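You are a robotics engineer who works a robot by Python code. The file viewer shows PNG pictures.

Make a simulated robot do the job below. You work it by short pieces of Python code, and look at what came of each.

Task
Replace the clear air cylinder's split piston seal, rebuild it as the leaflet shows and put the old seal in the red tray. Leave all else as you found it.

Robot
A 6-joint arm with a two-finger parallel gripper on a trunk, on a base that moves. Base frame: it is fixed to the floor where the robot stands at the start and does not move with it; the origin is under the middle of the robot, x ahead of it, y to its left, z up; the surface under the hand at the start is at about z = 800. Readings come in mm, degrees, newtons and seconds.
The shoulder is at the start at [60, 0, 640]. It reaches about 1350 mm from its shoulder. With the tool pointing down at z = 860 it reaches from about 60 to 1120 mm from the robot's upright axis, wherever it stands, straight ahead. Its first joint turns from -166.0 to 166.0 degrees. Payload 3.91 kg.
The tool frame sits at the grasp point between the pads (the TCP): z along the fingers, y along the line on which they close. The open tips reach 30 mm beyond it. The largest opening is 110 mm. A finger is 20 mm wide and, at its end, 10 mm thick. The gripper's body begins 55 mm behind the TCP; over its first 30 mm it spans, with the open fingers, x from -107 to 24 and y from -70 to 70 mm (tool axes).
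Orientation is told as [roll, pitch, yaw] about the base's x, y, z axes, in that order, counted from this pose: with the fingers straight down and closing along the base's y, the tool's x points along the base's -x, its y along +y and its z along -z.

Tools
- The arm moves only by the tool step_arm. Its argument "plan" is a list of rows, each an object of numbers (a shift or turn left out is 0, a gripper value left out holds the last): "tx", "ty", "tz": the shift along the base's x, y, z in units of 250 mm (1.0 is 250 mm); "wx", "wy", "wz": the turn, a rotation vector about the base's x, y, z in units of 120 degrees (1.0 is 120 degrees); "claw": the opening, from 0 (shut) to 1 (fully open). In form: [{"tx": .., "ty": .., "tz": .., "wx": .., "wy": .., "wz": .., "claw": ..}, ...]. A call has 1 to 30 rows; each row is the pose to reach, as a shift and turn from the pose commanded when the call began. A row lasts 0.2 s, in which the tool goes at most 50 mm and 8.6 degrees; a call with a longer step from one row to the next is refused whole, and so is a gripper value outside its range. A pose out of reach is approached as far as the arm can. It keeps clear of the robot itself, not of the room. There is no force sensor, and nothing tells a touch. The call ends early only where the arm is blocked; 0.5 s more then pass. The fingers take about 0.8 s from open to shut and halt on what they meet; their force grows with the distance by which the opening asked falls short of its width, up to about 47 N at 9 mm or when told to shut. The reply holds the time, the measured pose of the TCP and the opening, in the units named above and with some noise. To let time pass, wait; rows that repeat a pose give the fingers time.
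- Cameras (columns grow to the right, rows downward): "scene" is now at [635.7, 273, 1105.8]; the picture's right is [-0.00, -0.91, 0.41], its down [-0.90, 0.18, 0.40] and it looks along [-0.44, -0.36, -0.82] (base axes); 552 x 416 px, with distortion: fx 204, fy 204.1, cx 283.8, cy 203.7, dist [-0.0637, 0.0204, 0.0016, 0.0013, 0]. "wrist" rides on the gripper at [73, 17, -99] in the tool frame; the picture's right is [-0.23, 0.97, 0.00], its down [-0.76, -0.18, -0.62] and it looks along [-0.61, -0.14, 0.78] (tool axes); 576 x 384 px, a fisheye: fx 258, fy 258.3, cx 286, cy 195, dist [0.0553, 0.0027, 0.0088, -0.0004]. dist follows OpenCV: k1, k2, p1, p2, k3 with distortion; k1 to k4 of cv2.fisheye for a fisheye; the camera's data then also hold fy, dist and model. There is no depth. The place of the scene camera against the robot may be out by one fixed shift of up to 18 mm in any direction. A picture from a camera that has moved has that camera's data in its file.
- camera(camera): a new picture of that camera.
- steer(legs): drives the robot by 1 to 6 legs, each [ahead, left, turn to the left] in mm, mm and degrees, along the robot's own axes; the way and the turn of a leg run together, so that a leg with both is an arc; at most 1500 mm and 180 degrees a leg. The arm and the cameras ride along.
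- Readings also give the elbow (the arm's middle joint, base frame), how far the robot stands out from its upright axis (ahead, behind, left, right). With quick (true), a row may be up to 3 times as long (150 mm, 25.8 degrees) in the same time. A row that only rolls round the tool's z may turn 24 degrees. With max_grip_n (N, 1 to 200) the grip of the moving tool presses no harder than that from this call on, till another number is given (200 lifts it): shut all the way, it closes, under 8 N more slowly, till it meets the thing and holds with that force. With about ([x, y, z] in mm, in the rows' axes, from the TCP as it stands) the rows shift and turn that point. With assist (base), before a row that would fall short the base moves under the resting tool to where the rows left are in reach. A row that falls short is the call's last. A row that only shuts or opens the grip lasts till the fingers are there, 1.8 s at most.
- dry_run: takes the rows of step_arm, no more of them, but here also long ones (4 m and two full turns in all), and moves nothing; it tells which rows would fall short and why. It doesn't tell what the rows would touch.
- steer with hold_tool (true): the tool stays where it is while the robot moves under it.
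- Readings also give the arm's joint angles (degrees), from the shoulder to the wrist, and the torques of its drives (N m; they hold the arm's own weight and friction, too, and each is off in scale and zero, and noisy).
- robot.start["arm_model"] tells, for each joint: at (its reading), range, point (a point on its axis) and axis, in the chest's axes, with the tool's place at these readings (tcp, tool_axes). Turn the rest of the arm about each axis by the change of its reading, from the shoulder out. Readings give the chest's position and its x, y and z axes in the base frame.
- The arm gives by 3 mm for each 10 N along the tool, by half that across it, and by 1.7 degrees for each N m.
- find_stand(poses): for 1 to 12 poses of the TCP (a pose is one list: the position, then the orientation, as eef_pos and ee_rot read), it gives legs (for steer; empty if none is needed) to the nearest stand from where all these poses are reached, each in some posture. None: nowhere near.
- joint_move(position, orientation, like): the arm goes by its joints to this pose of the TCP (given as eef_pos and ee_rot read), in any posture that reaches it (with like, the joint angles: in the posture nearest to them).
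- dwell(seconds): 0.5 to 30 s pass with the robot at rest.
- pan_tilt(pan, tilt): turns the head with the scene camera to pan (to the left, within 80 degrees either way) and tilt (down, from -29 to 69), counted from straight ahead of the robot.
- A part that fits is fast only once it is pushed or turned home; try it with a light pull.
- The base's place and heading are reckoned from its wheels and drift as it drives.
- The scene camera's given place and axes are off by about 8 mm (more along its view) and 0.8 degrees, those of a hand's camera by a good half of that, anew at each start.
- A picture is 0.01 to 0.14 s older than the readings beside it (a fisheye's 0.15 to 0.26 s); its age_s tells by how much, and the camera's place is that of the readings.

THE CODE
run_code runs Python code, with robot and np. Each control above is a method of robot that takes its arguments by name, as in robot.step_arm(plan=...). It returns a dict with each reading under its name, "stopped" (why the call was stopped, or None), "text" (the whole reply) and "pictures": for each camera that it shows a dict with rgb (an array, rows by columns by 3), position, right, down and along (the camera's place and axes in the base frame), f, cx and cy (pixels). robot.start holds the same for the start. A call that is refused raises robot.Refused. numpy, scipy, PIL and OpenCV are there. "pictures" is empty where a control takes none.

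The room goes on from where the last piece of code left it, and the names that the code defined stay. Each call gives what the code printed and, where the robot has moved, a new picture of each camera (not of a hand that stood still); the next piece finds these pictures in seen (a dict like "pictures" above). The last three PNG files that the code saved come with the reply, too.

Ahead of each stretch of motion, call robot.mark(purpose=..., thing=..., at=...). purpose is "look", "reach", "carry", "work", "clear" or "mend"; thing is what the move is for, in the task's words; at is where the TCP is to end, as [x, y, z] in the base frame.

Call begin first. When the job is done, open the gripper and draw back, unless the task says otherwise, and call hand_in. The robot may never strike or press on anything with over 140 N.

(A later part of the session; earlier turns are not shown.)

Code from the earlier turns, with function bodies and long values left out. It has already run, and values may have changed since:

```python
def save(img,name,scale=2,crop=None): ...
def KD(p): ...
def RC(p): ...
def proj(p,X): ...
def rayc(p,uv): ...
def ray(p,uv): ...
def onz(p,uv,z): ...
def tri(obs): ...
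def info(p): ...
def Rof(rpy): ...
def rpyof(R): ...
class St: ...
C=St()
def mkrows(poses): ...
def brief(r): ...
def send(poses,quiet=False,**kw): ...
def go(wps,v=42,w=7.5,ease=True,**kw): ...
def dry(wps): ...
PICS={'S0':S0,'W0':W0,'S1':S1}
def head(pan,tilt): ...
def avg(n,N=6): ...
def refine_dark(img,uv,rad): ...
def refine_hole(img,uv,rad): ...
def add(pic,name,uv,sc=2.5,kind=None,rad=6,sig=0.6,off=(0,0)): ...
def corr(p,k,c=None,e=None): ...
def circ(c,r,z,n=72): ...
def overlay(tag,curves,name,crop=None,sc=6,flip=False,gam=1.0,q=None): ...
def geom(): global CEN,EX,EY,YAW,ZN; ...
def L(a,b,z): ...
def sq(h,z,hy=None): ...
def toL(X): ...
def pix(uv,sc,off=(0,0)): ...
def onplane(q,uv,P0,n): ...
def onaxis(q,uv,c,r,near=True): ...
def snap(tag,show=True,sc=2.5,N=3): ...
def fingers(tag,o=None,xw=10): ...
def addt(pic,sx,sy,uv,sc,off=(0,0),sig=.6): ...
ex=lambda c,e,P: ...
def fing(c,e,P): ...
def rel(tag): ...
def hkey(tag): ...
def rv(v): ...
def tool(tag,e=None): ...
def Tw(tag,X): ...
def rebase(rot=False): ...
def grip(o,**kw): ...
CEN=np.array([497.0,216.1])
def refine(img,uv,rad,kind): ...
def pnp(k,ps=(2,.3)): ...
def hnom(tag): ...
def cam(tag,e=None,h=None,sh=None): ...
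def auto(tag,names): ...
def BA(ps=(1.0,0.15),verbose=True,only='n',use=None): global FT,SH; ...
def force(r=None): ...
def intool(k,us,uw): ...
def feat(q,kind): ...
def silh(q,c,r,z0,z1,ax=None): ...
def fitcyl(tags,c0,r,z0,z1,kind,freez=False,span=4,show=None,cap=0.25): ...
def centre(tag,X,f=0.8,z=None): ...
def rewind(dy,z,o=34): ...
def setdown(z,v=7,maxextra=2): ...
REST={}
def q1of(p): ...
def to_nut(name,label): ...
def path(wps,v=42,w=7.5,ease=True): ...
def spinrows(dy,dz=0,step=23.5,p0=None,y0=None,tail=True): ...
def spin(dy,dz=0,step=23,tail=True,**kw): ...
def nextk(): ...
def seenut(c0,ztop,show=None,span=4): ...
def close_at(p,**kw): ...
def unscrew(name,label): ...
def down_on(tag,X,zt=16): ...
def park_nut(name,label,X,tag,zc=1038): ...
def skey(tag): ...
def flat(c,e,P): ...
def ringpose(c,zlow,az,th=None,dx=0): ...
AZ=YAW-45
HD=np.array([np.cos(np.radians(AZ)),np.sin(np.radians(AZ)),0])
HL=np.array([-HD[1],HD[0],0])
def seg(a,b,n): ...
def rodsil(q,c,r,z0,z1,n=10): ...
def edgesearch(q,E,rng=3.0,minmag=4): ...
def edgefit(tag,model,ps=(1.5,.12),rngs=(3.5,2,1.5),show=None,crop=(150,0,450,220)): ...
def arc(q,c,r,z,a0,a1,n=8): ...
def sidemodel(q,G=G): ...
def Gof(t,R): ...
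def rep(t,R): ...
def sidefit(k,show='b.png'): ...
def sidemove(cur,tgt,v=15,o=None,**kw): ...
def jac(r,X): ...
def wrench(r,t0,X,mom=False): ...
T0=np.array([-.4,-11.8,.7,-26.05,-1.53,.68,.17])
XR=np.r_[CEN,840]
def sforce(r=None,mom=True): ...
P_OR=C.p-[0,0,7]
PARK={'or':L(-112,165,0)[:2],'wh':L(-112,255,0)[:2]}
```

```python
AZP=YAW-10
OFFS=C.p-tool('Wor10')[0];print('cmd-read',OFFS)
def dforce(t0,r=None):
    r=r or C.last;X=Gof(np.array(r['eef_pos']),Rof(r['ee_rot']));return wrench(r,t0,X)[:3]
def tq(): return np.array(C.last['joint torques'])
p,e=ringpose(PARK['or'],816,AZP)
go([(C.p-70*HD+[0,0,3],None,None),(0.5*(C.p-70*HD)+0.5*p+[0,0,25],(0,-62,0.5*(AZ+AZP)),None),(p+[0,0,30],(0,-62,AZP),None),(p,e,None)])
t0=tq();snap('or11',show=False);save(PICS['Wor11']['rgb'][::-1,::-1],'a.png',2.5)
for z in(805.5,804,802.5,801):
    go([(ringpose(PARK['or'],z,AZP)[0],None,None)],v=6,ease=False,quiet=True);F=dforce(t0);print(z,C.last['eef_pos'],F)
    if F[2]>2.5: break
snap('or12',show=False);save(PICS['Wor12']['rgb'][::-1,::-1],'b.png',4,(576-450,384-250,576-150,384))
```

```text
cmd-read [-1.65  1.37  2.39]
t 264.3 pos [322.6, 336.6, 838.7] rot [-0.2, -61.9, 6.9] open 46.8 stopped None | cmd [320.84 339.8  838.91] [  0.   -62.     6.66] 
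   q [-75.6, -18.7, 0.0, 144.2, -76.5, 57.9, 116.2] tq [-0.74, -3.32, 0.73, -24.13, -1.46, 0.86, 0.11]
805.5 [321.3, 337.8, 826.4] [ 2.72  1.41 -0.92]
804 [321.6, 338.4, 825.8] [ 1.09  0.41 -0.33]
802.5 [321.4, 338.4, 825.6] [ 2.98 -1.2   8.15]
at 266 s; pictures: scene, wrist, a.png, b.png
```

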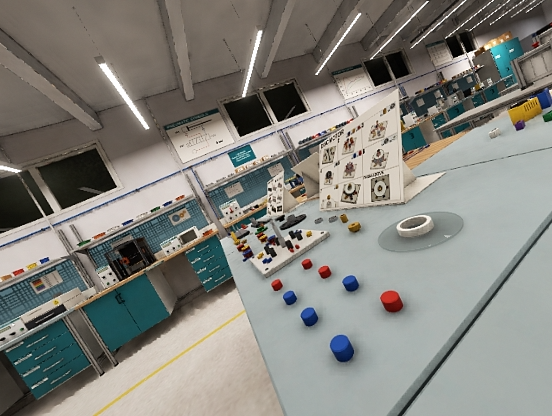

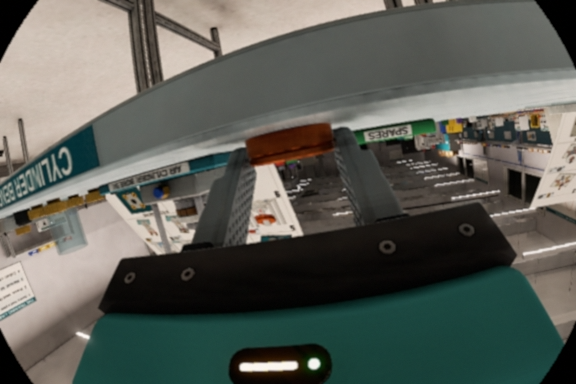

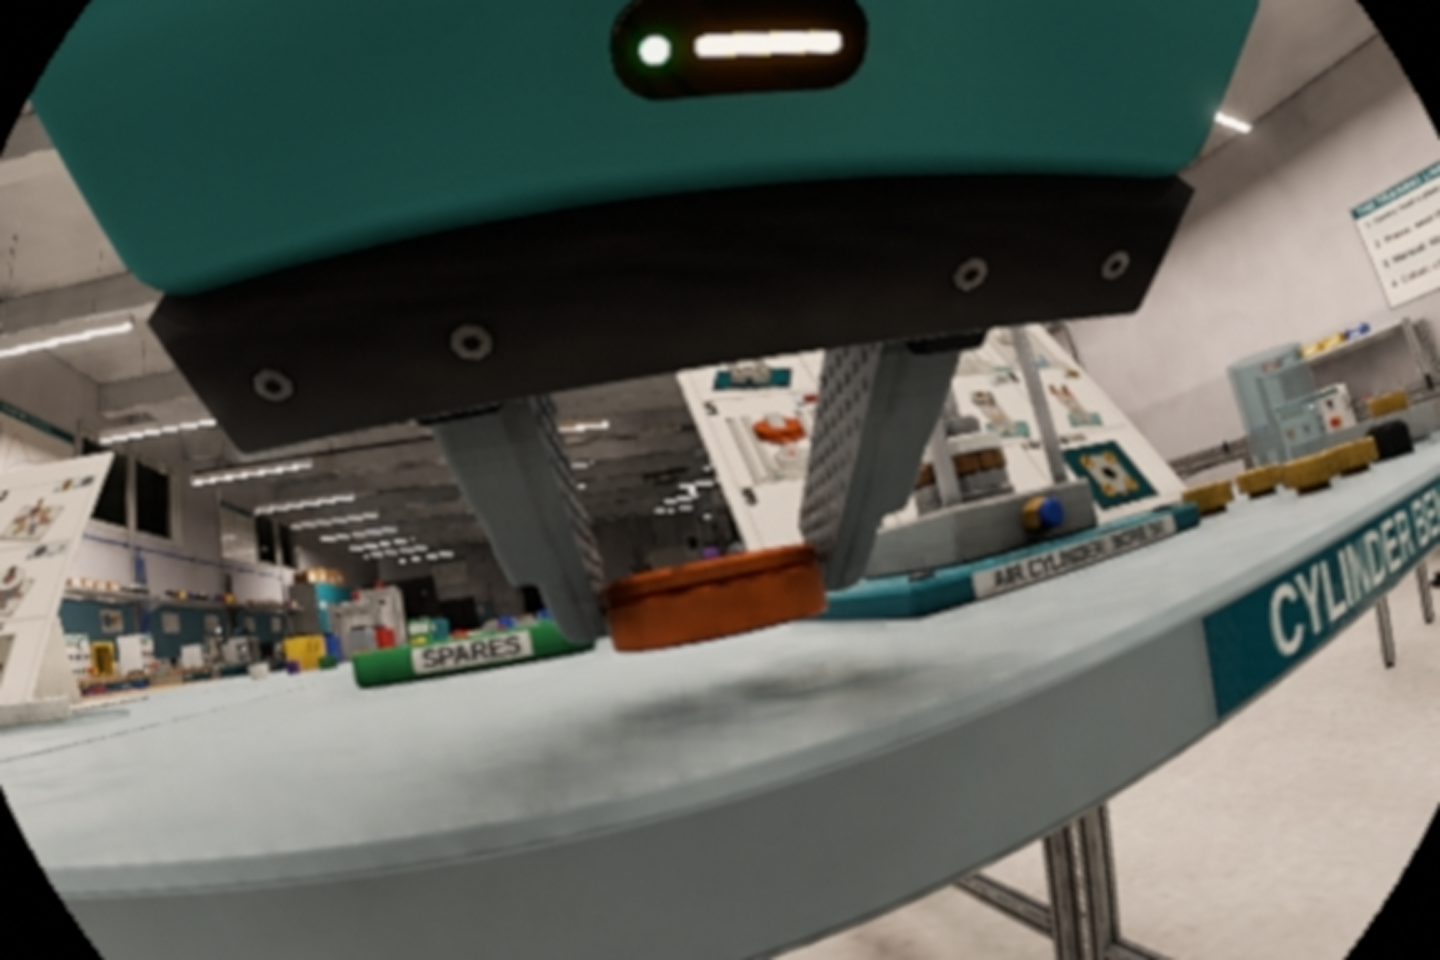

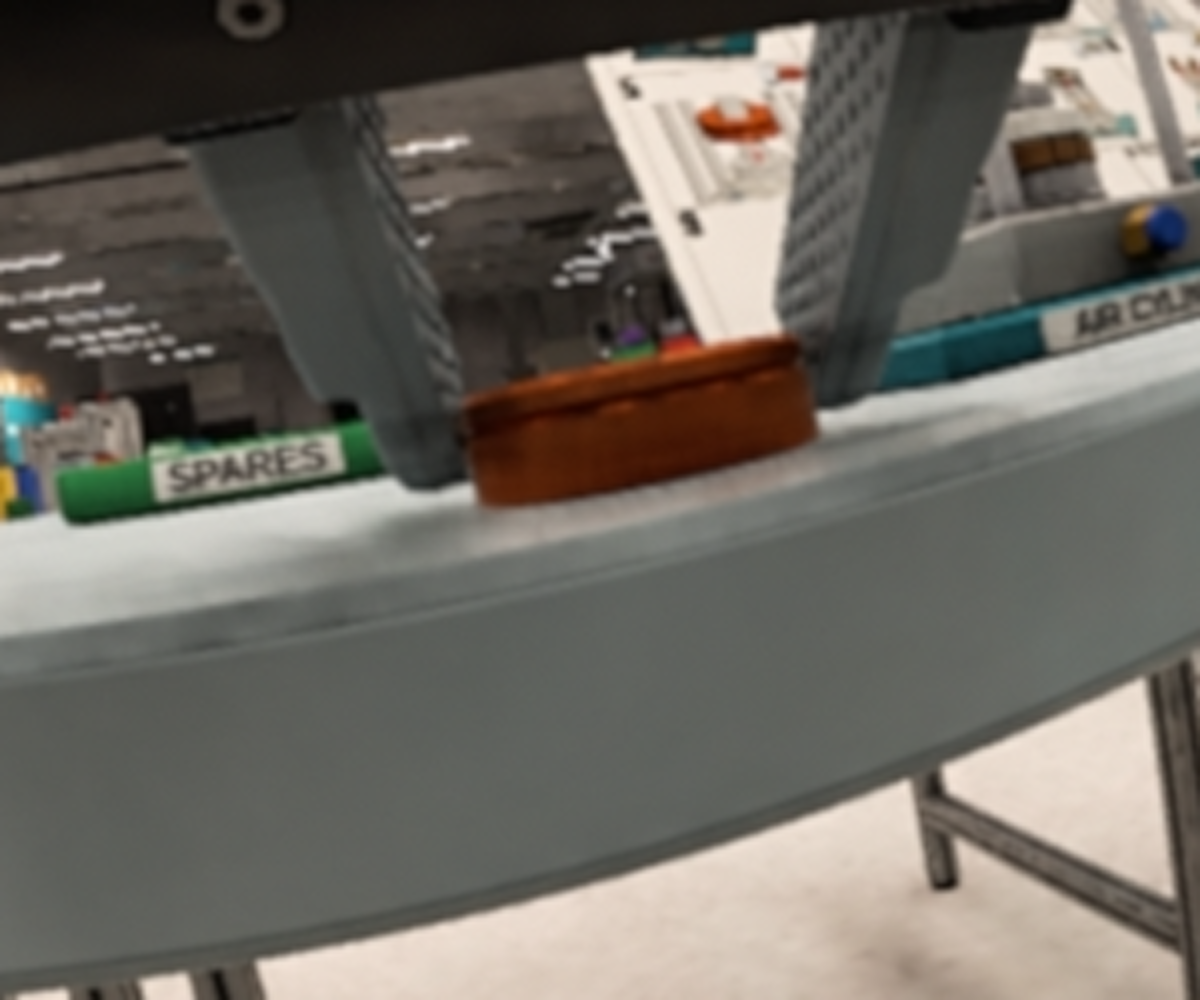

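```python
robot.mark(purpose="clear",thing="orange piston cap",at=[float(v) for v in C.p+[0,0,40]])
send([(C.p+[0,0,1.2],C.R,None),(C.p+[0,0,1.2],C.R,57/110)],quiet=True)
REST['or']=(C.p.copy(),C.yaw,np.array(C.last['eef_pos']));snap('or13',show=False)
OFFS=np.array([0.5,1.6,2.0])
def to_stack(zlow,label):
    pg,e=ringpose(CEN,zlow,AZ,dx=2);p1,_=ringpose(CEN,zlow+4,AZ,dx=-85);p2,_=ringpose(CEN,zlow,AZ,dx=-20)
    robot.mark(purpose="reach",thing=label,at=[float(v) for v in pg])
    go([(C.p+[0,0,30],None,None),(0.45*C.p+0.55*p1+[0,0,38],(0,-62,0.4*C.yaw+0.6*AZ),None),(p1+OFFS,e,57),(p2+OFFS,e,None)],v=34)
to_stack(859.7,'white ring')
cur=sidefit('wh0')
```

```text
t 269.1 pos [460.7, 237.3, 884.7] rot [0.0, -62.3, -28.4] open 57.0 stopped None | cmd [460.83 237.83 884.61] [  0.   -62.   -28.37] 
   q [-53.4, -13.0, 0.0, 134.6, -69.4, 69.5, 115.9] tq [0.06, -11.98, 1.35, -24.68, -1.56, 0.69, 0.24]
Wwh0 seen [459.43 237.36 882.49] [  0.01 -62.29 -28.41] read [460.7 237.3 884.7] | res [-0.1  0.   0.3 -0.4  0.2 -0.4 -0.   0. ]
corner: along -21.2 side 0.6 z 859.7
at 269 s; pictures: scene, wrist, b.png
```

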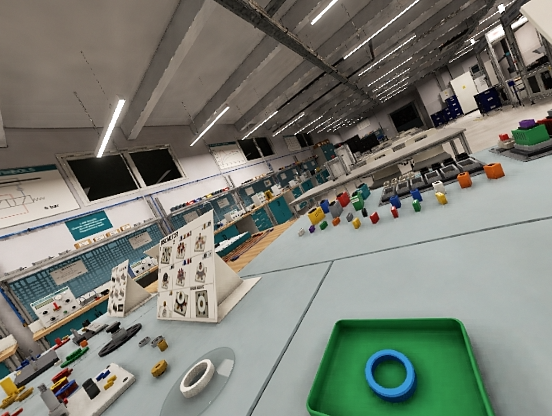

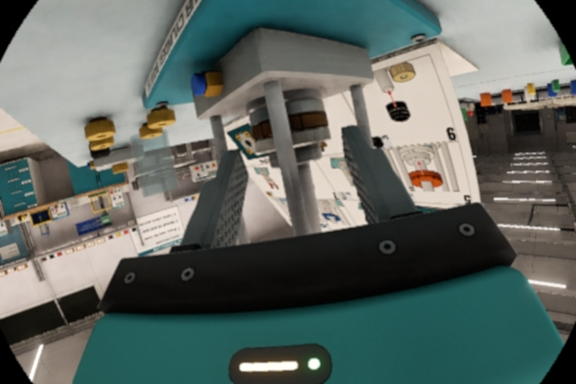

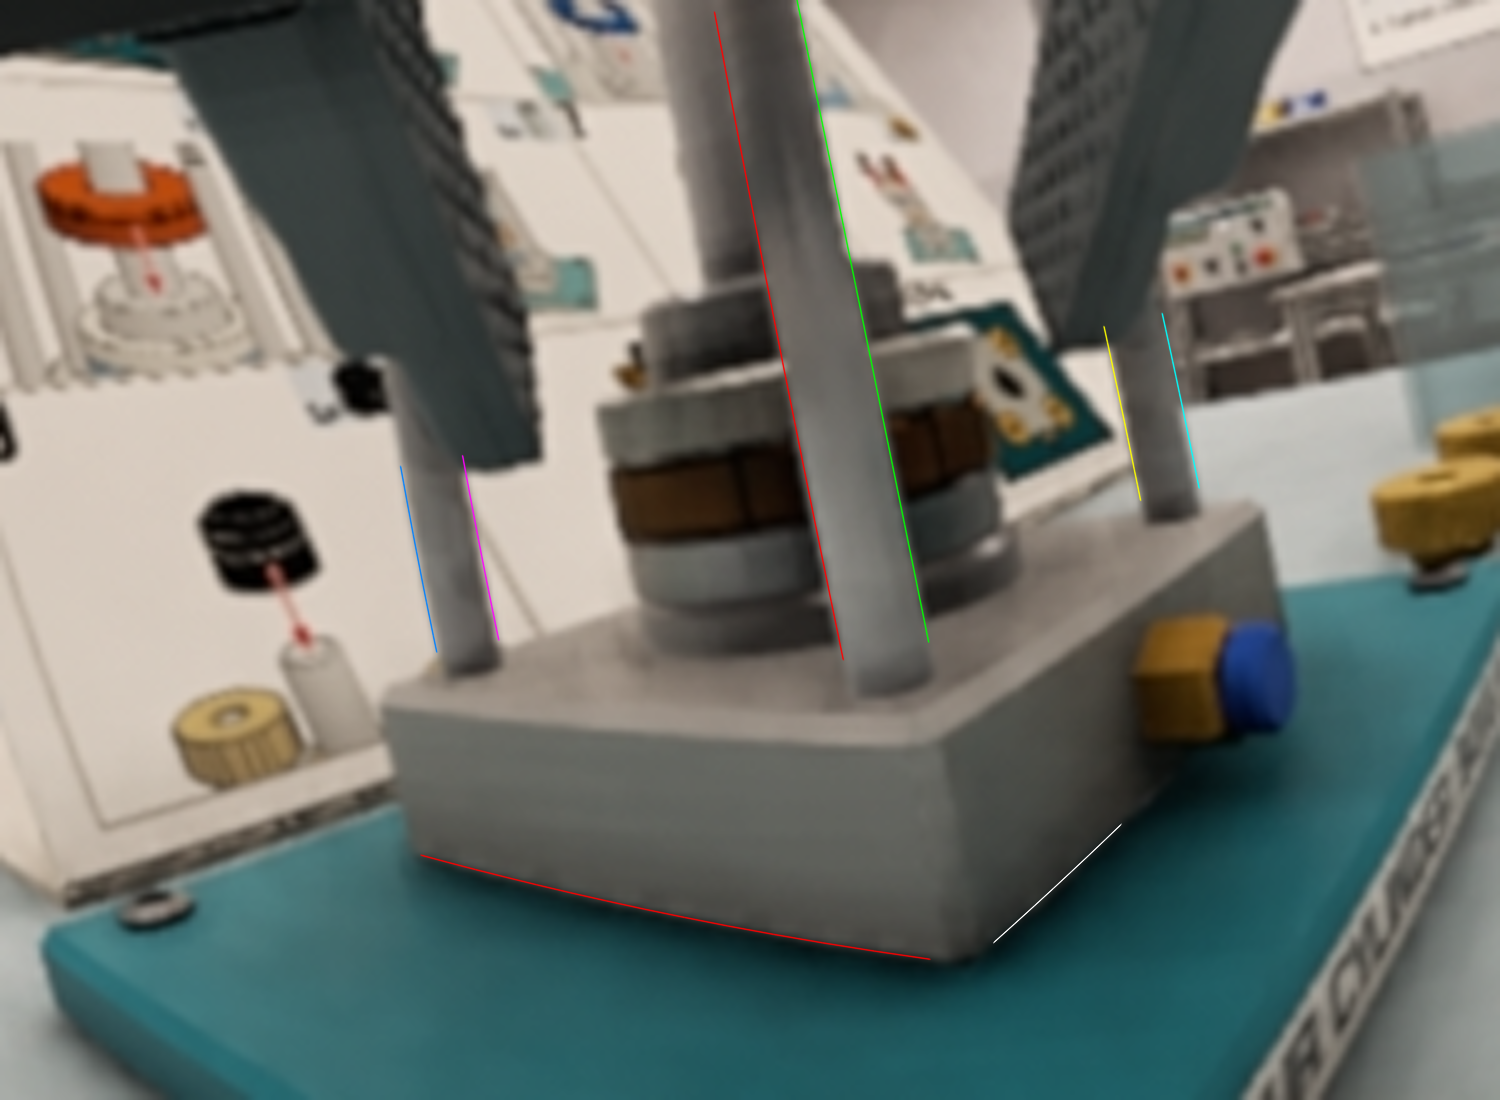

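```python
sidemove(cur,(1.8,0.7,859.0),v=9)
cur=sidefit('wh1')
q=cam('Wwh1')
for z0,r_ in((849,24),(858,24),(867,24),(876,16)):
    E=[arc(q,CEN,r_,z0,-70,-35),arc(q,CEN,r_,z0,35,70)];M=edgesearch(q,E,3)
    print(z0,np.median([onaxis(q,m[2],CEN,r_)[2] for m in M]))
```

```text
t 270.5 pos [481.4, 226.5, 881.6] rot [-0.1, -62.4, -28.5] open 57.0 stopped None | cmd [481.14 227.02 883.93] [ -0.   -62.   -28.37] 
   q [-50.2, -12.4, 0.0, 134.4, -71.0, 66.9, 115.4] tq [1.06, -11.98, 1.0, -24.37, -1.55, 0.71, 0.22]
Wwh1 seen [480.27 226.43 881.18] [  0.   -62.43 -28.39] read [481.4 226.5 881.6] | res [-0.2  0.   0.3 -0.3  0.4 -0.2 -0.  -0. ]
corner: along 2.4 side 0.9 z 858.4
849 848.0729457887708
858 857.9413929083707
867 866.6419435953586
876 876.1374443446591
at 271 s; pictures: scene, wrist, b.png
```

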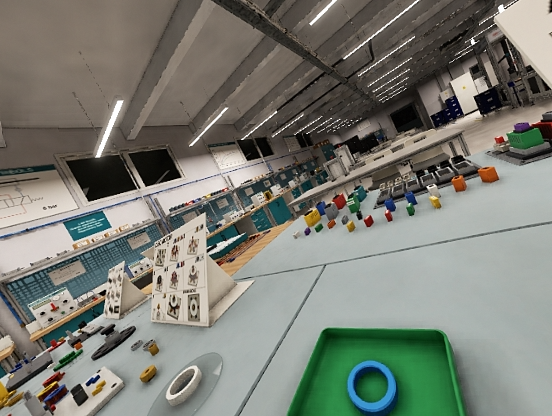

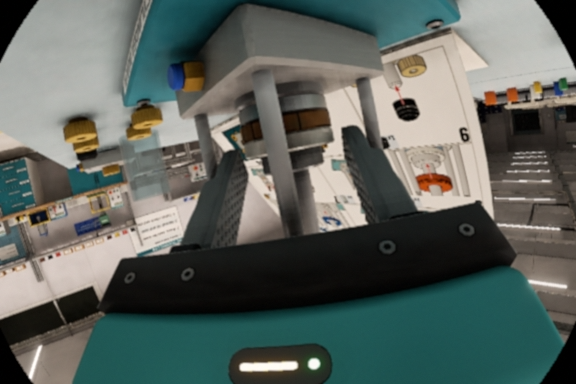

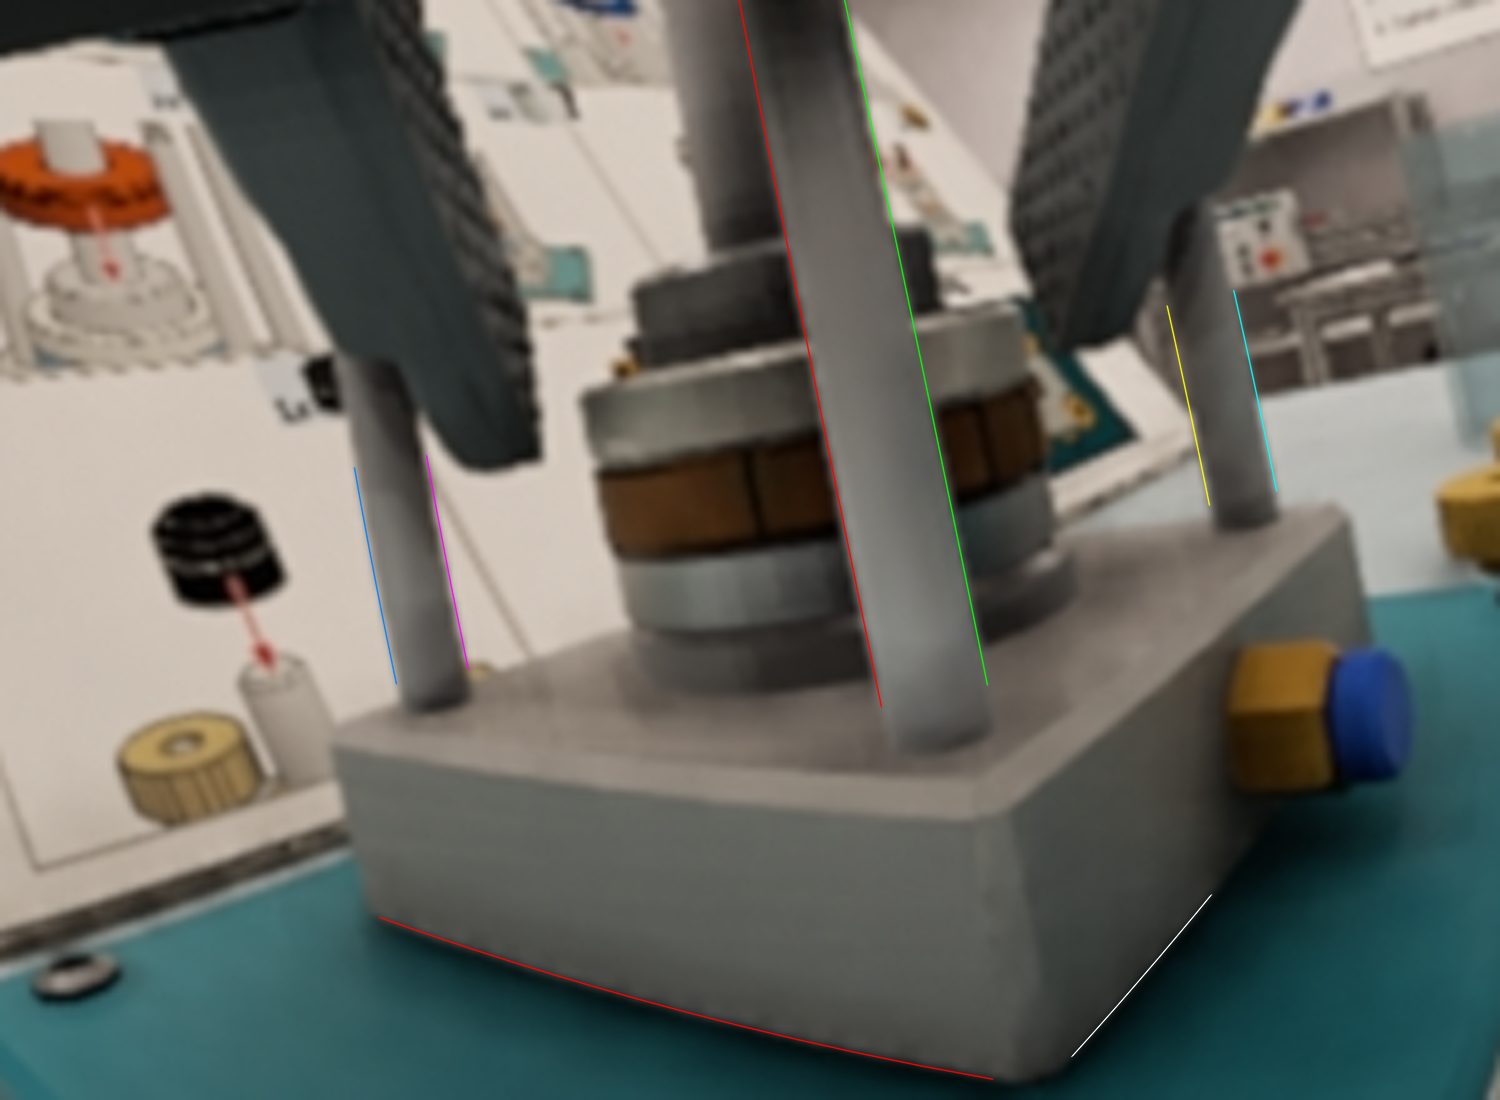

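```python
close_at(C.p+[0,0,1.1]);sforce(mom=False)
cur=sidefit('wh2',show='a.png');P_WH=C.p.copy()
robot.mark(purpose="carry",thing="white ring",at=[float(v) for v in ringpose(PARK['wh'],802,AZP)[0]])
go([(C.p+[0,0,22],None,None)],v=5);sforce(mom=False)
cur=sidefit('wh3')
```

```text
t 271.7 pos [481.0, 225.3, 882.1] rot [0.0, -62.3, -28.5] open 47.7 stopped None | cmd [481.14 227.02 885.03] [ -0.   -62.   -28.37] 
   q [-50.2, -12.5, 0.0, 134.4, -70.8, 66.8, 115.2] tq [0.1, -13.69, 0.42, -26.06, -1.76, 1.08, 0.02]
   force along 0.0 side 1.6 up -1.9 | moment [ 0.  0. -0.]
Wwh2 seen [480.05 226.17 881.43] [  0.07 -62.32 -28.47] read [481.  225.3 882.1] | res [-0.2 -0.2  0.3 -0.3  0.4 -0.1  0.   0. ]
corner: along 2.3 side 0.5 z 858.6
t 273.3 pos [482.9, 225.3, 906.3] rot [-0.1, -62.1, -28.3] open 47.7 stopped None | cmd [481.14 227.02 907.03] [ -0.   -62.   -28.37] 
   q [-50.0, -13.7, 0.0, 132.7, -69.6, 67.6, 112.0] tq [-0.36, -12.29, 1.38, -26.36, -1.53, 0.64, 0.08]
   force along 0.6 side 0.1 up -0.6 | moment [ 0. -0. -0.]
Wwh3 seen [480.67 224.97 906.31] [ -0.06 -62.09 -28.37] read [482.9 225.3 906.3] | res [-0.2  0.3  0.3 -0.4  0.3 -0.3  9.   9. ]
corner: along 3.3 side -0.3 z 883.4
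at 273 s; pictures: scene, wrist, a.png, b.png
```

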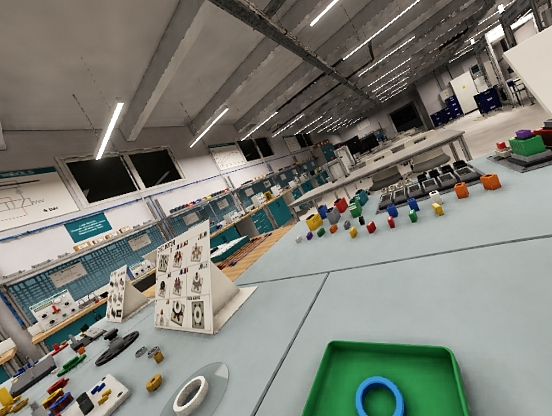

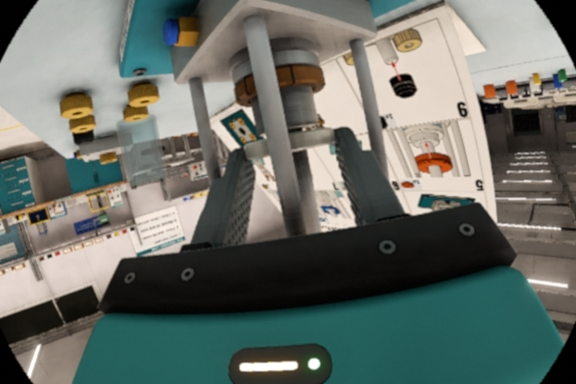

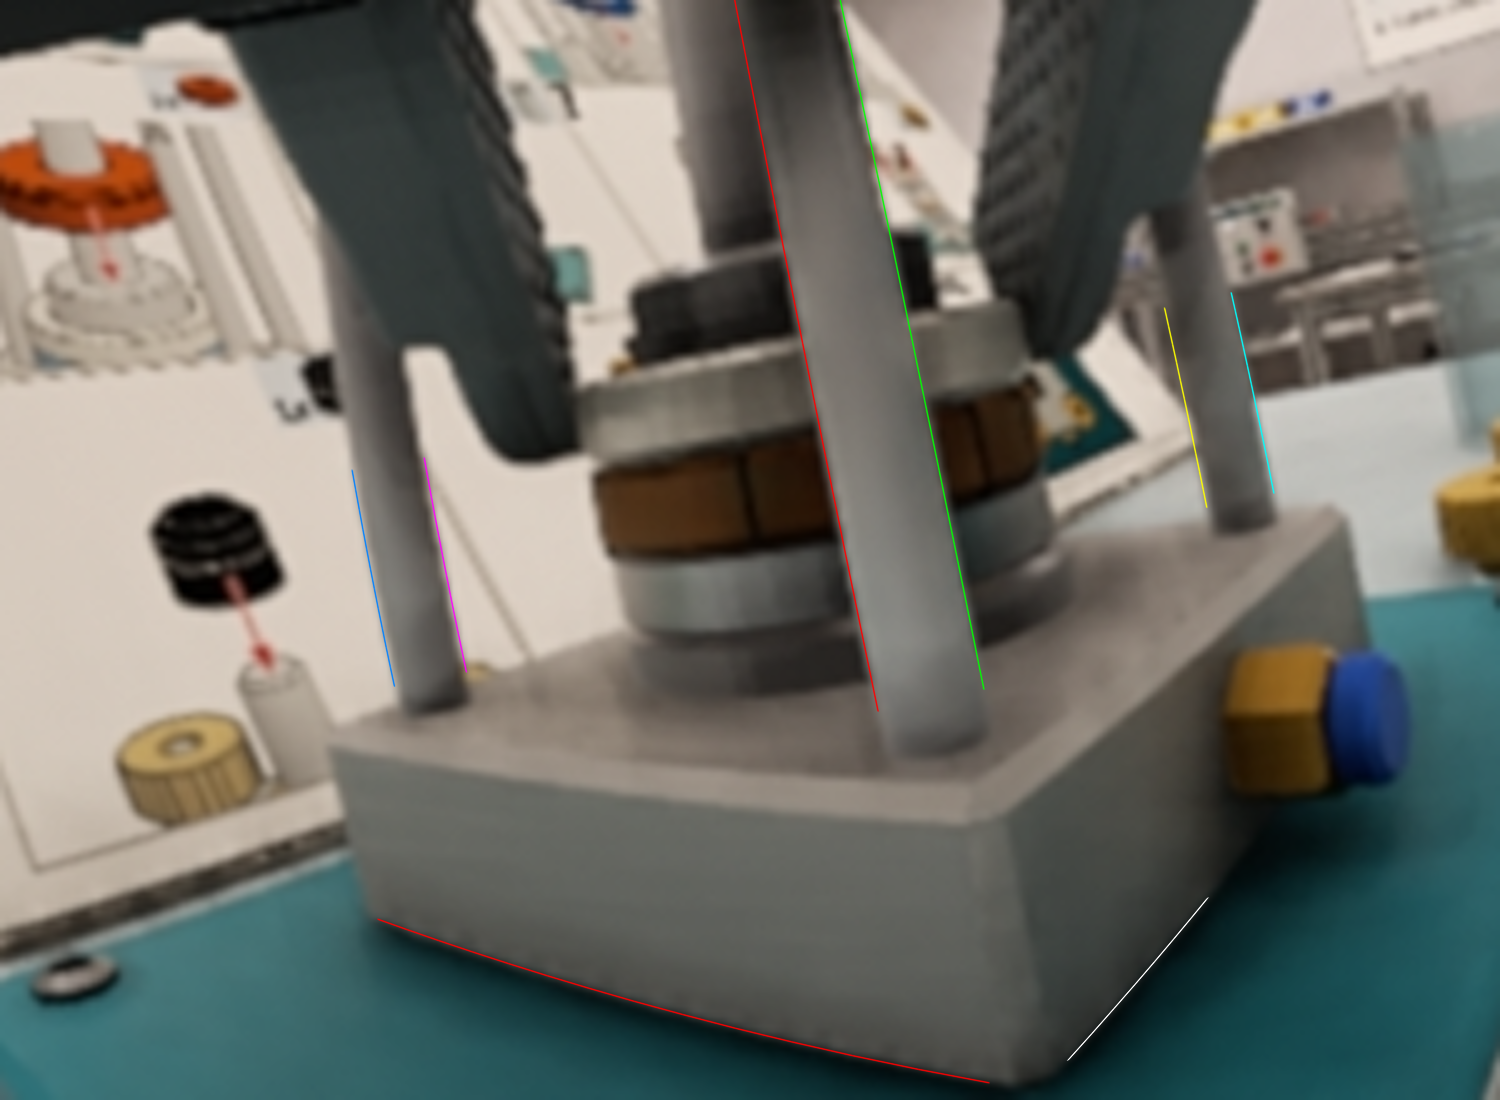

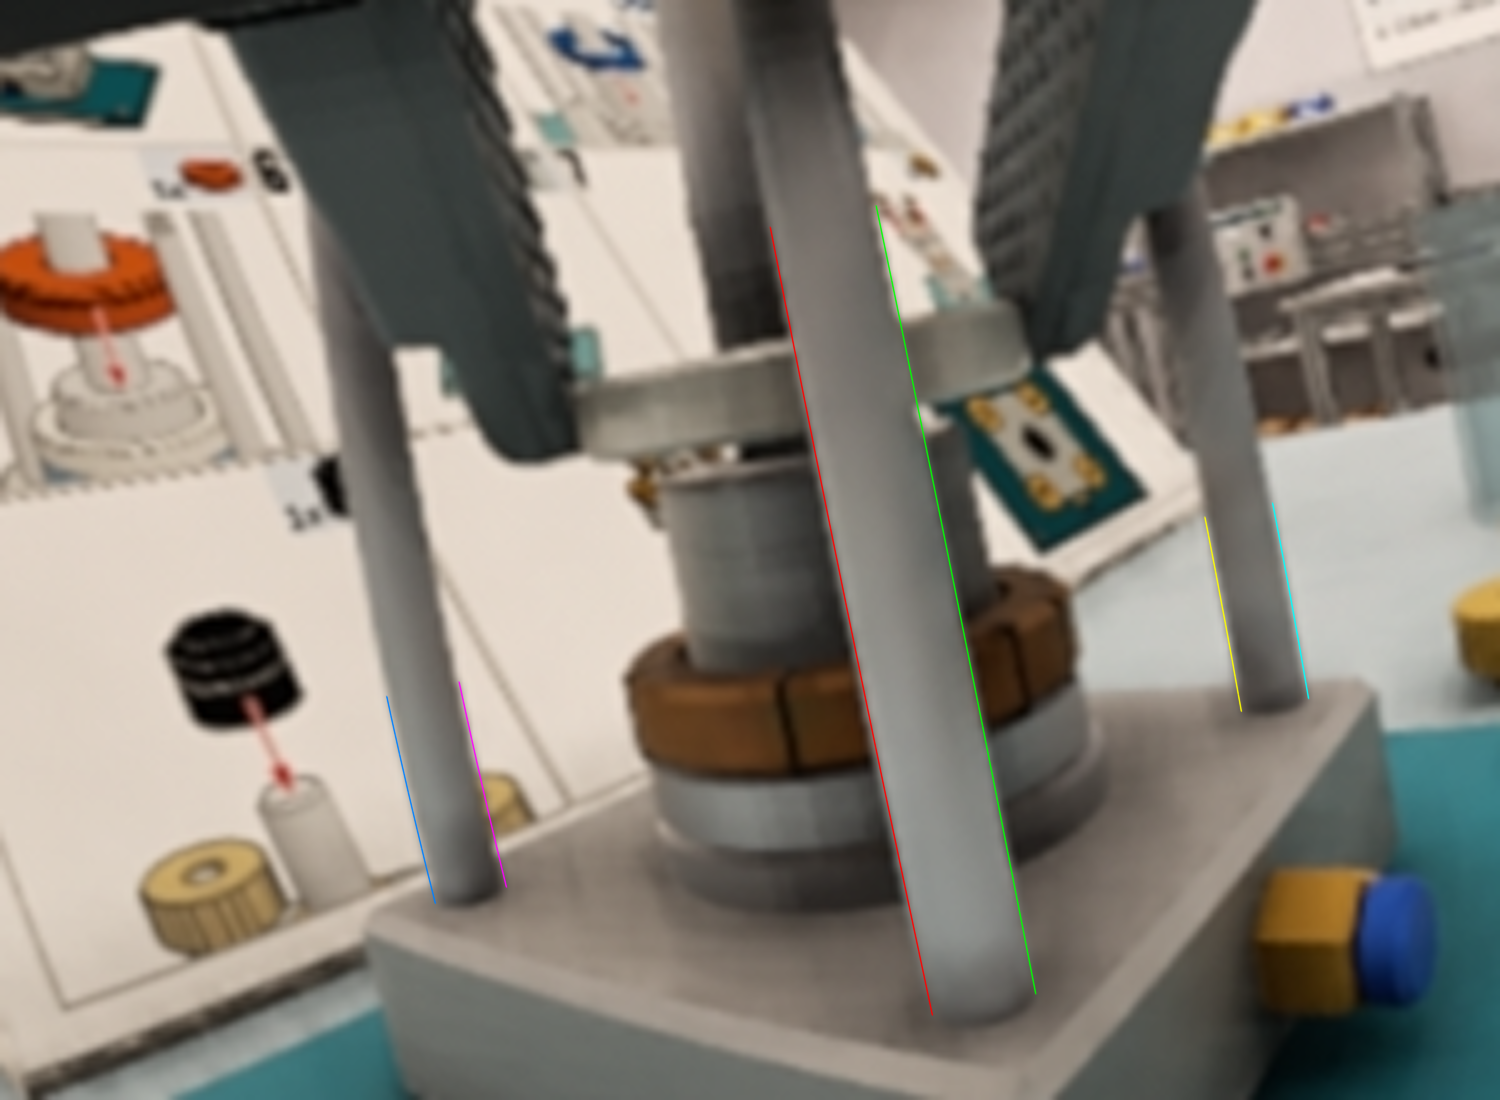

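```python
def lift_off_and_go(pos,az,zl=812):
    top=np.r_[C.p[:2],1032];p,e=ringpose(pos,zl,az)
    go([(top-[0,0,60],None,None),(top-[0,0,6],None,None),(top-12*HD,None,None),(top-75*HD,None,None),(0.5*(top-75*HD)+0.5*p+[0,0,25],(0,-62,0.5*(AZ+az)),None),(p+[0,0,30],(0,-62,az),None),(p,e,None)],v=32)
def laydown(pos,az,zs,th=None):
    t0=tq()
    for i,z in enumerate(zs):
        go([(ringpose(pos,z,az,th)[0],None,None)],v=6,ease=False,quiet=True);F=dforce(t0);print(z,C.last['eef_pos'],F)
        if F[2]>2.5: break
lift_off_and_go(PARK['wh'],AZP)
laydown(PARK['wh'],AZP,(802.2,801,799.8))
snap('wh4',show=False);save(PICS['Wwh4']['rgb'][::-1,::-1],'b.png',4,(576-450,384-250,576-150,384))
```

```text
t 277.5 pos [295.8, 425.7, 833.2] rot [-0.5, -62.4, 6.9] open 47.7 stopped None | cmd [295.04 426.02 834.91] [  0.   -62.     6.66] 
   q [-82.3, -9.3, 0.0, 137.5, -74.9, 62.9, 120.9] tq [-0.44, -15.15, 0.19, -22.9, -1.54, 0.99, 0.23]
802.2 [296.1, 424.9, 824.3] [ 1.94 -0.01 -0.86]
801 [296.0, 424.8, 824.0] [1.82 0.87 2.74]
at 279 s; pictures: scene, wrist, b.png
```

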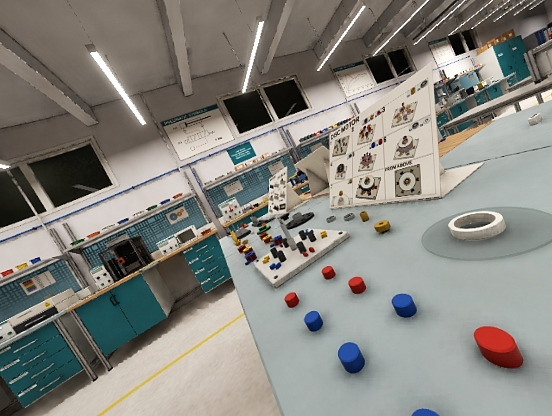

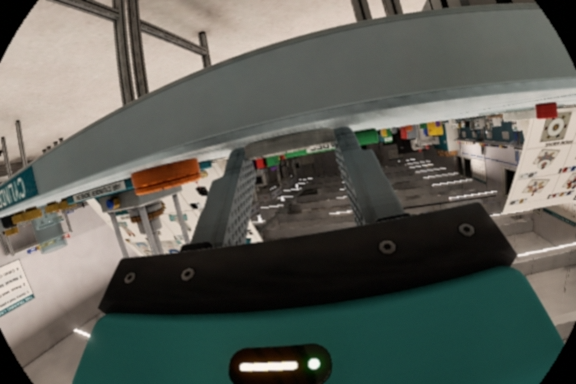

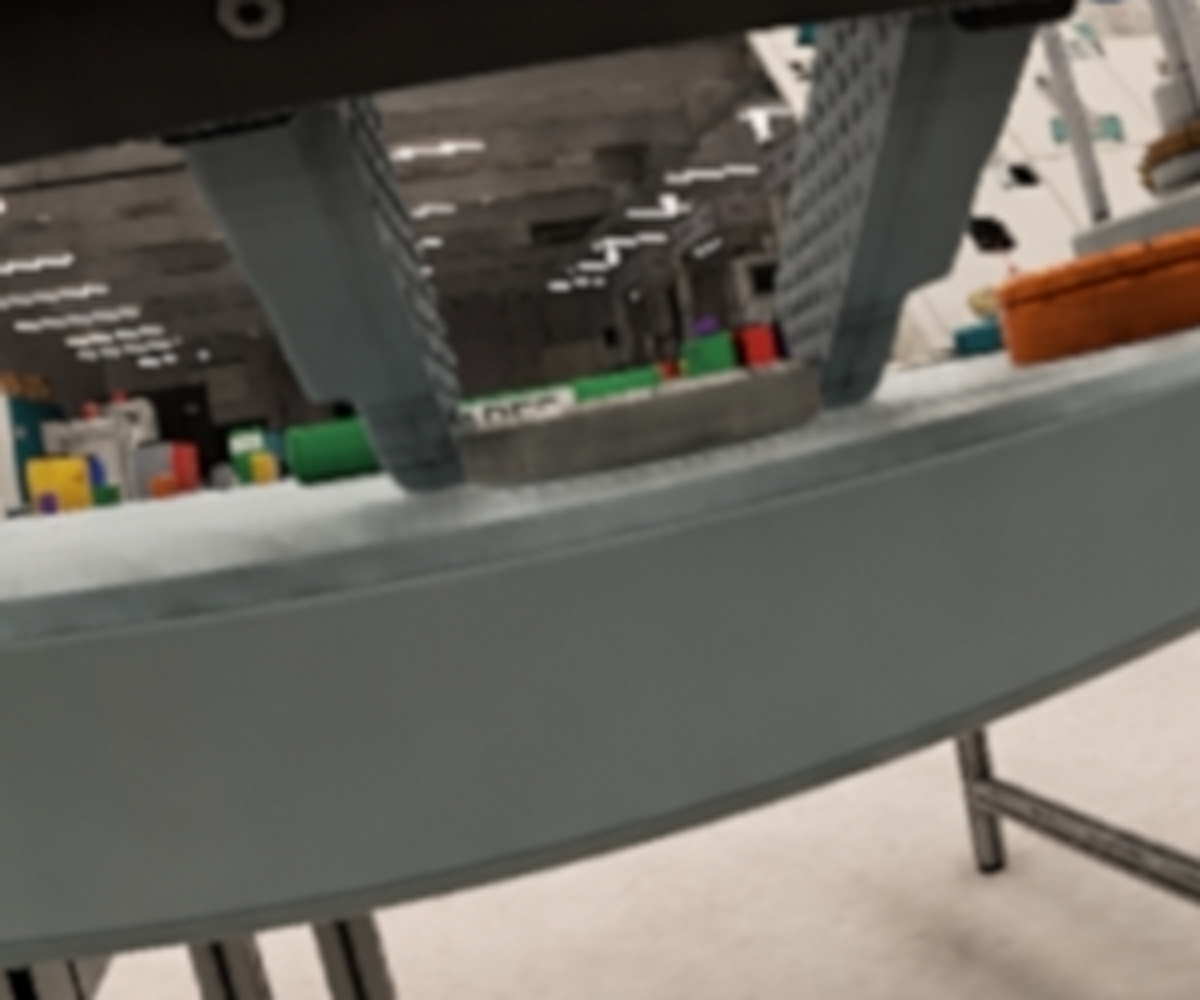

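```python
robot.mark(purpose="clear",thing="white ring",at=[float(v) for v in C.p+[0,0,40]])
send([(C.p+[0,0,.7],C.R,None),(C.p+[0,0,.7],C.R,57/110)],quiet=True)
REST['wh']=(C.p.copy(),C.yaw,np.array(C.last['eef_pos']));snap('wh5',show=False)
OFFS=np.array([1.0,0.9,2.4])
to_stack(850.2,'old seal')
cur=sidefit('os0',show=None)
assert abs(cur[1])<2.5 and abs(cur[0]+20)<4
sidemove(cur,(1.8,0.6,850.0),v=9)
cur=sidefit('os1')
```

```text
t 282.3 pos [462.8, 234.9, 875.1] rot [0.0, -62.2, -28.3] open 56.8 stopped None | cmd [461.33 237.13 875.51] [  0.   -62.   -28.37] 
   q [-53.1, -12.6, 0.0, 135.2, -69.8, 68.8, 116.7] tq [-0.55, -13.12, 0.95, -24.98, -1.56, 0.79, 0.16]
Wos0 seen [461.73 235.85 874.63] [ -0.01 -62.21 -28.25] read [462.8 234.9 875.1] | res [-0.1  0.1  0.3 -0.6  0.3 -0.3 -0.  -0. ]
corner: along -18.5 side 0.4 z 851.8
t 283.6 pos [481.3, 226.8, 871.4] rot [0.0, -62.2, -28.4] open 56.8 stopped None | cmd [479.29 227.68 873.72] [ -0.   -62.   -28.37] 
   q [-50.2, -12.0, 0.0, 135.2, -71.3, 66.4, 116.4] tq [-1.14, -13.61, 1.27, -25.3, -1.55, 0.62, 0.03]
Wos1 seen [479.32 226.38 870.87] [  0.   -62.2  -28.34] read [481.3 226.8 871.4] | res [-0.3  0.1  0.4 -0.4  0.2 -0.   0.1 -0. ]
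corner: along 1.5 side 0.4 z 848.0
at 284 s; pictures: scene, wrist, b.png
```

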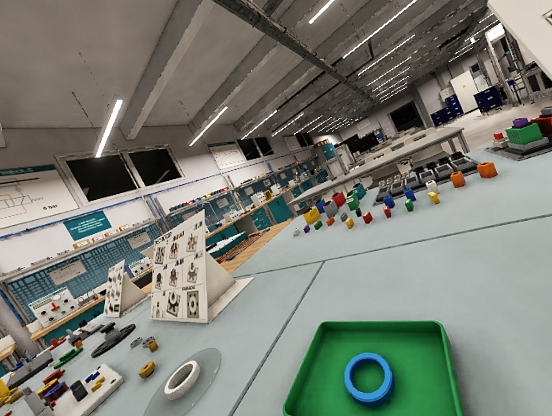

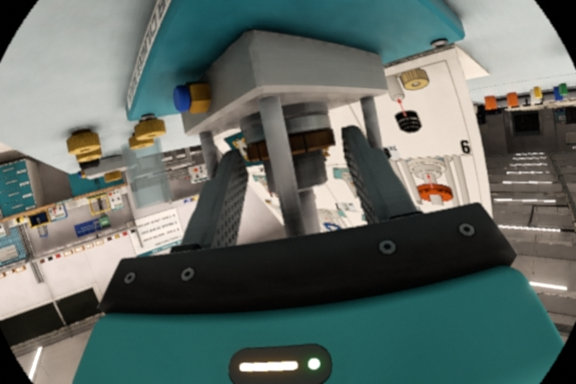

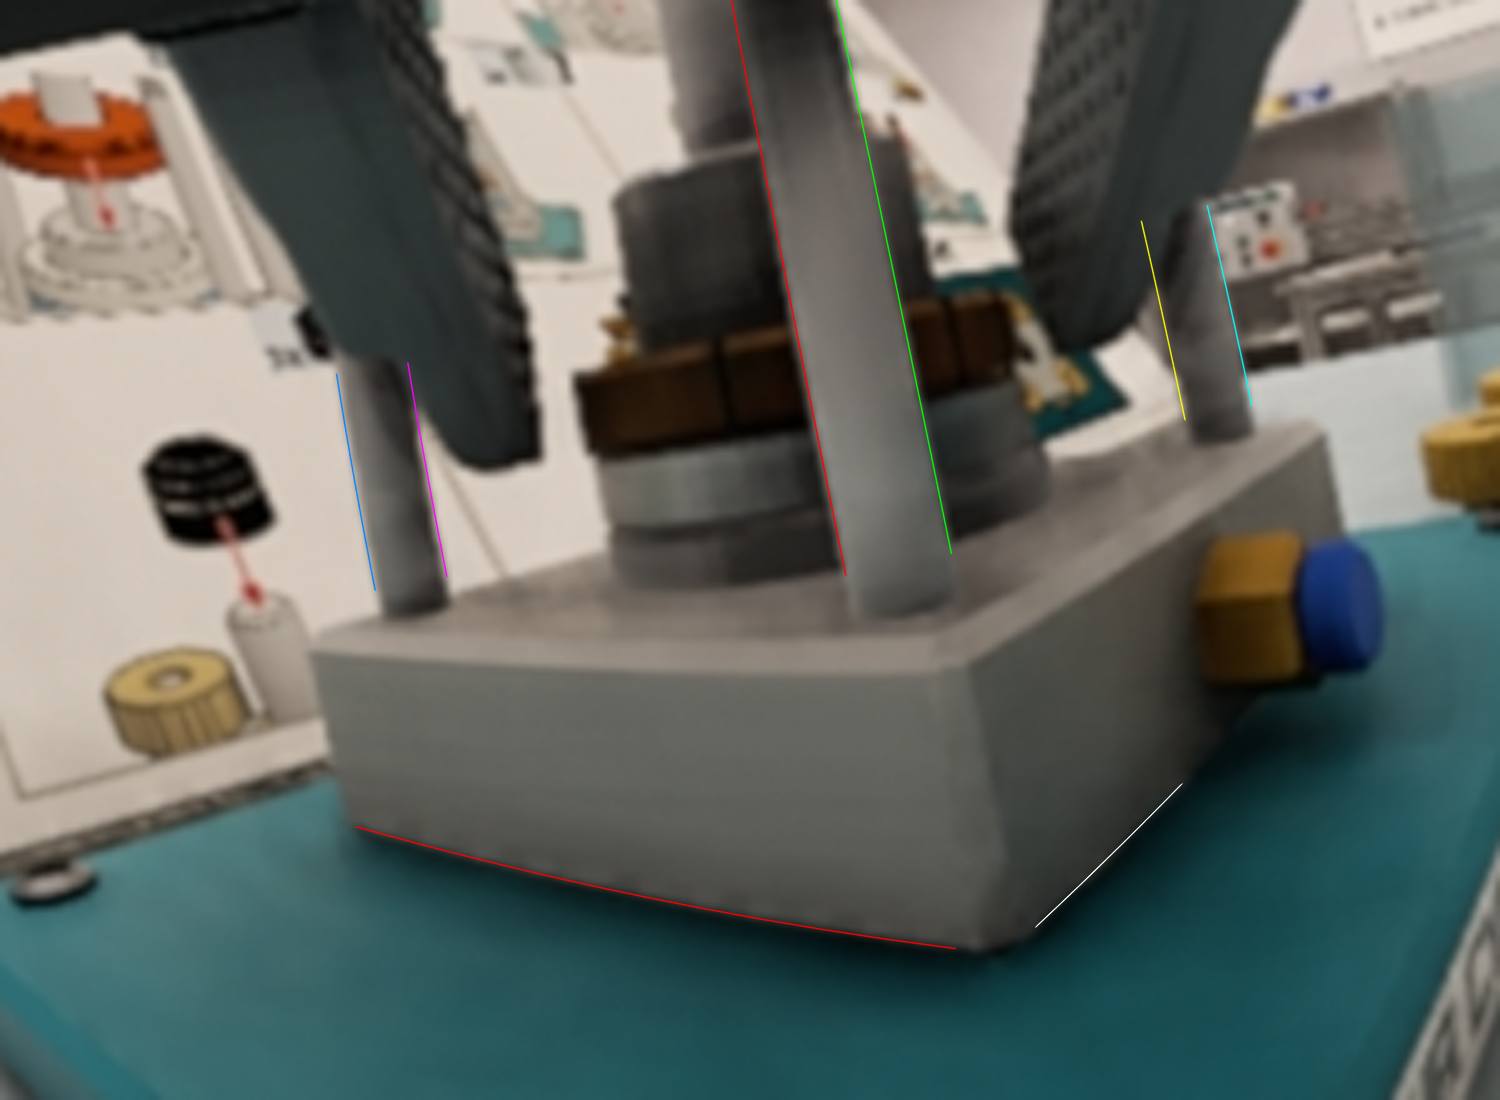

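```python
snap('se9',sc=2.0)
print(C.last['text'])
print([k for k in PICS])
```

```text
clock: 283.6
eef_pos: [481.3, 226.8, 871.4]
ee_rot: [0.0, -62.2, -28.4]
opening: 56.8
joint angles: [-50.2, -12.0, 0.0, 135.2, -71.3, 66.4, 116.4]
joint torques: [-1.14, -13.61, 1.27, -25.3, -1.55, 0.62, 0.03]
elbow: [8.9, -60.3, 1229.9]
joints allow a turn about the tool's z of: [50.0, -280.0]
robot x, y, heading: [-0.5, -3.1, -0.3]
stands out: [526.0, 305.0, 379.0, 305.0]
chest position: [61.0, 1.3, 639.5]
chest axes: [[1.0, 0.0, -0.0016], [0.0, 1.0, -0.0007], [0.0016, 0.0007, 1.0]]
head pan, tilt: [79.9, 0.0]
['S0', 'W0', 'S1', 'S2', 'W2', 'S3', 'W3', 'S4', 'W4', 'S5', 'W5', 'S6', 'W6', 'S7', 'W7', 'S8', 'W8', 'S9', 'W9', 'S10', 'W10', 'S11', 'W11', 'S12', 'W12', 'S13', 'W13', 'S14', 'W14', 'S15', 'W15', 'S16', 'W16', 'S17', 'W17', 'S18', 'W18', 'S19', 'W19', 'S20', 'W20', 'S21', 'W21', 'S22', 'W22', 'S23', 'W23', 'S24', 'W24', 'S25', 'W25', 'S31', 'W31', 'S32', 'W32', 'S33', 'W33', 'S34', 'W34', 'S35', 'W35', 'S36', 'W36', 'S37', 'W37', 'S38', 'W38', 'S39', 'W39', 'S40', 'W40', 'S41', 'W41', 'S42', 'W42', 'S43', 'W43', 'S44', 'W44', 'S45', 'W45', 'S46', 'W46', 'S47', 'W47', 'Scap0', 'Wcap0', 'Scap1', 'Wcap1', 'Scap2', 'Wcap2', 'Scap3', 'Wcap3', 'Scap4', 'Wcap4', 'Scap5', 'Wcap5', 'Scap6', 'Wcap6', 'Stube0', 'Wtube0', 'Stube1', 'Wtube1', 'Stube2', 'Wtube2', 'Stube3', 'Wtube3', 'Stube4', 'Wtube4', 'Stube5', 'Wtube5', 'Stube6', 'Wtube6', 'Sor0', 'Wor0', 'Sor1', 'Wor1', 'Sor2', 'Wor2', 'Sor3', 'Wor3', 'Sor4', 'Wor4', 'Sor5', 'Wor5', 'Sor6', 'Wor6', 'Sor7', 'Wor7', 'Sor8', 'Wor8', 'Sor9', 'Wor9', 'Sor10', 'Wor10', 'Sor11', 'Wor11', 'Sor12', 'Wor12', 'Sor13', 'Wor13', 'Swh0', 'Wwh0', 'Swh1', 'Wwh1', 'Swh2', 'Wwh2', 'Swh3', 'Wwh3', 'Swh4', 'Wwh4', 'Swh5', 'Wwh5', 'Sos0', 'Wos0', 'Sos1',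 'Wos1', 'Sse9', 'Wse9']
at 284 s; pictures: S.png, W.png
```

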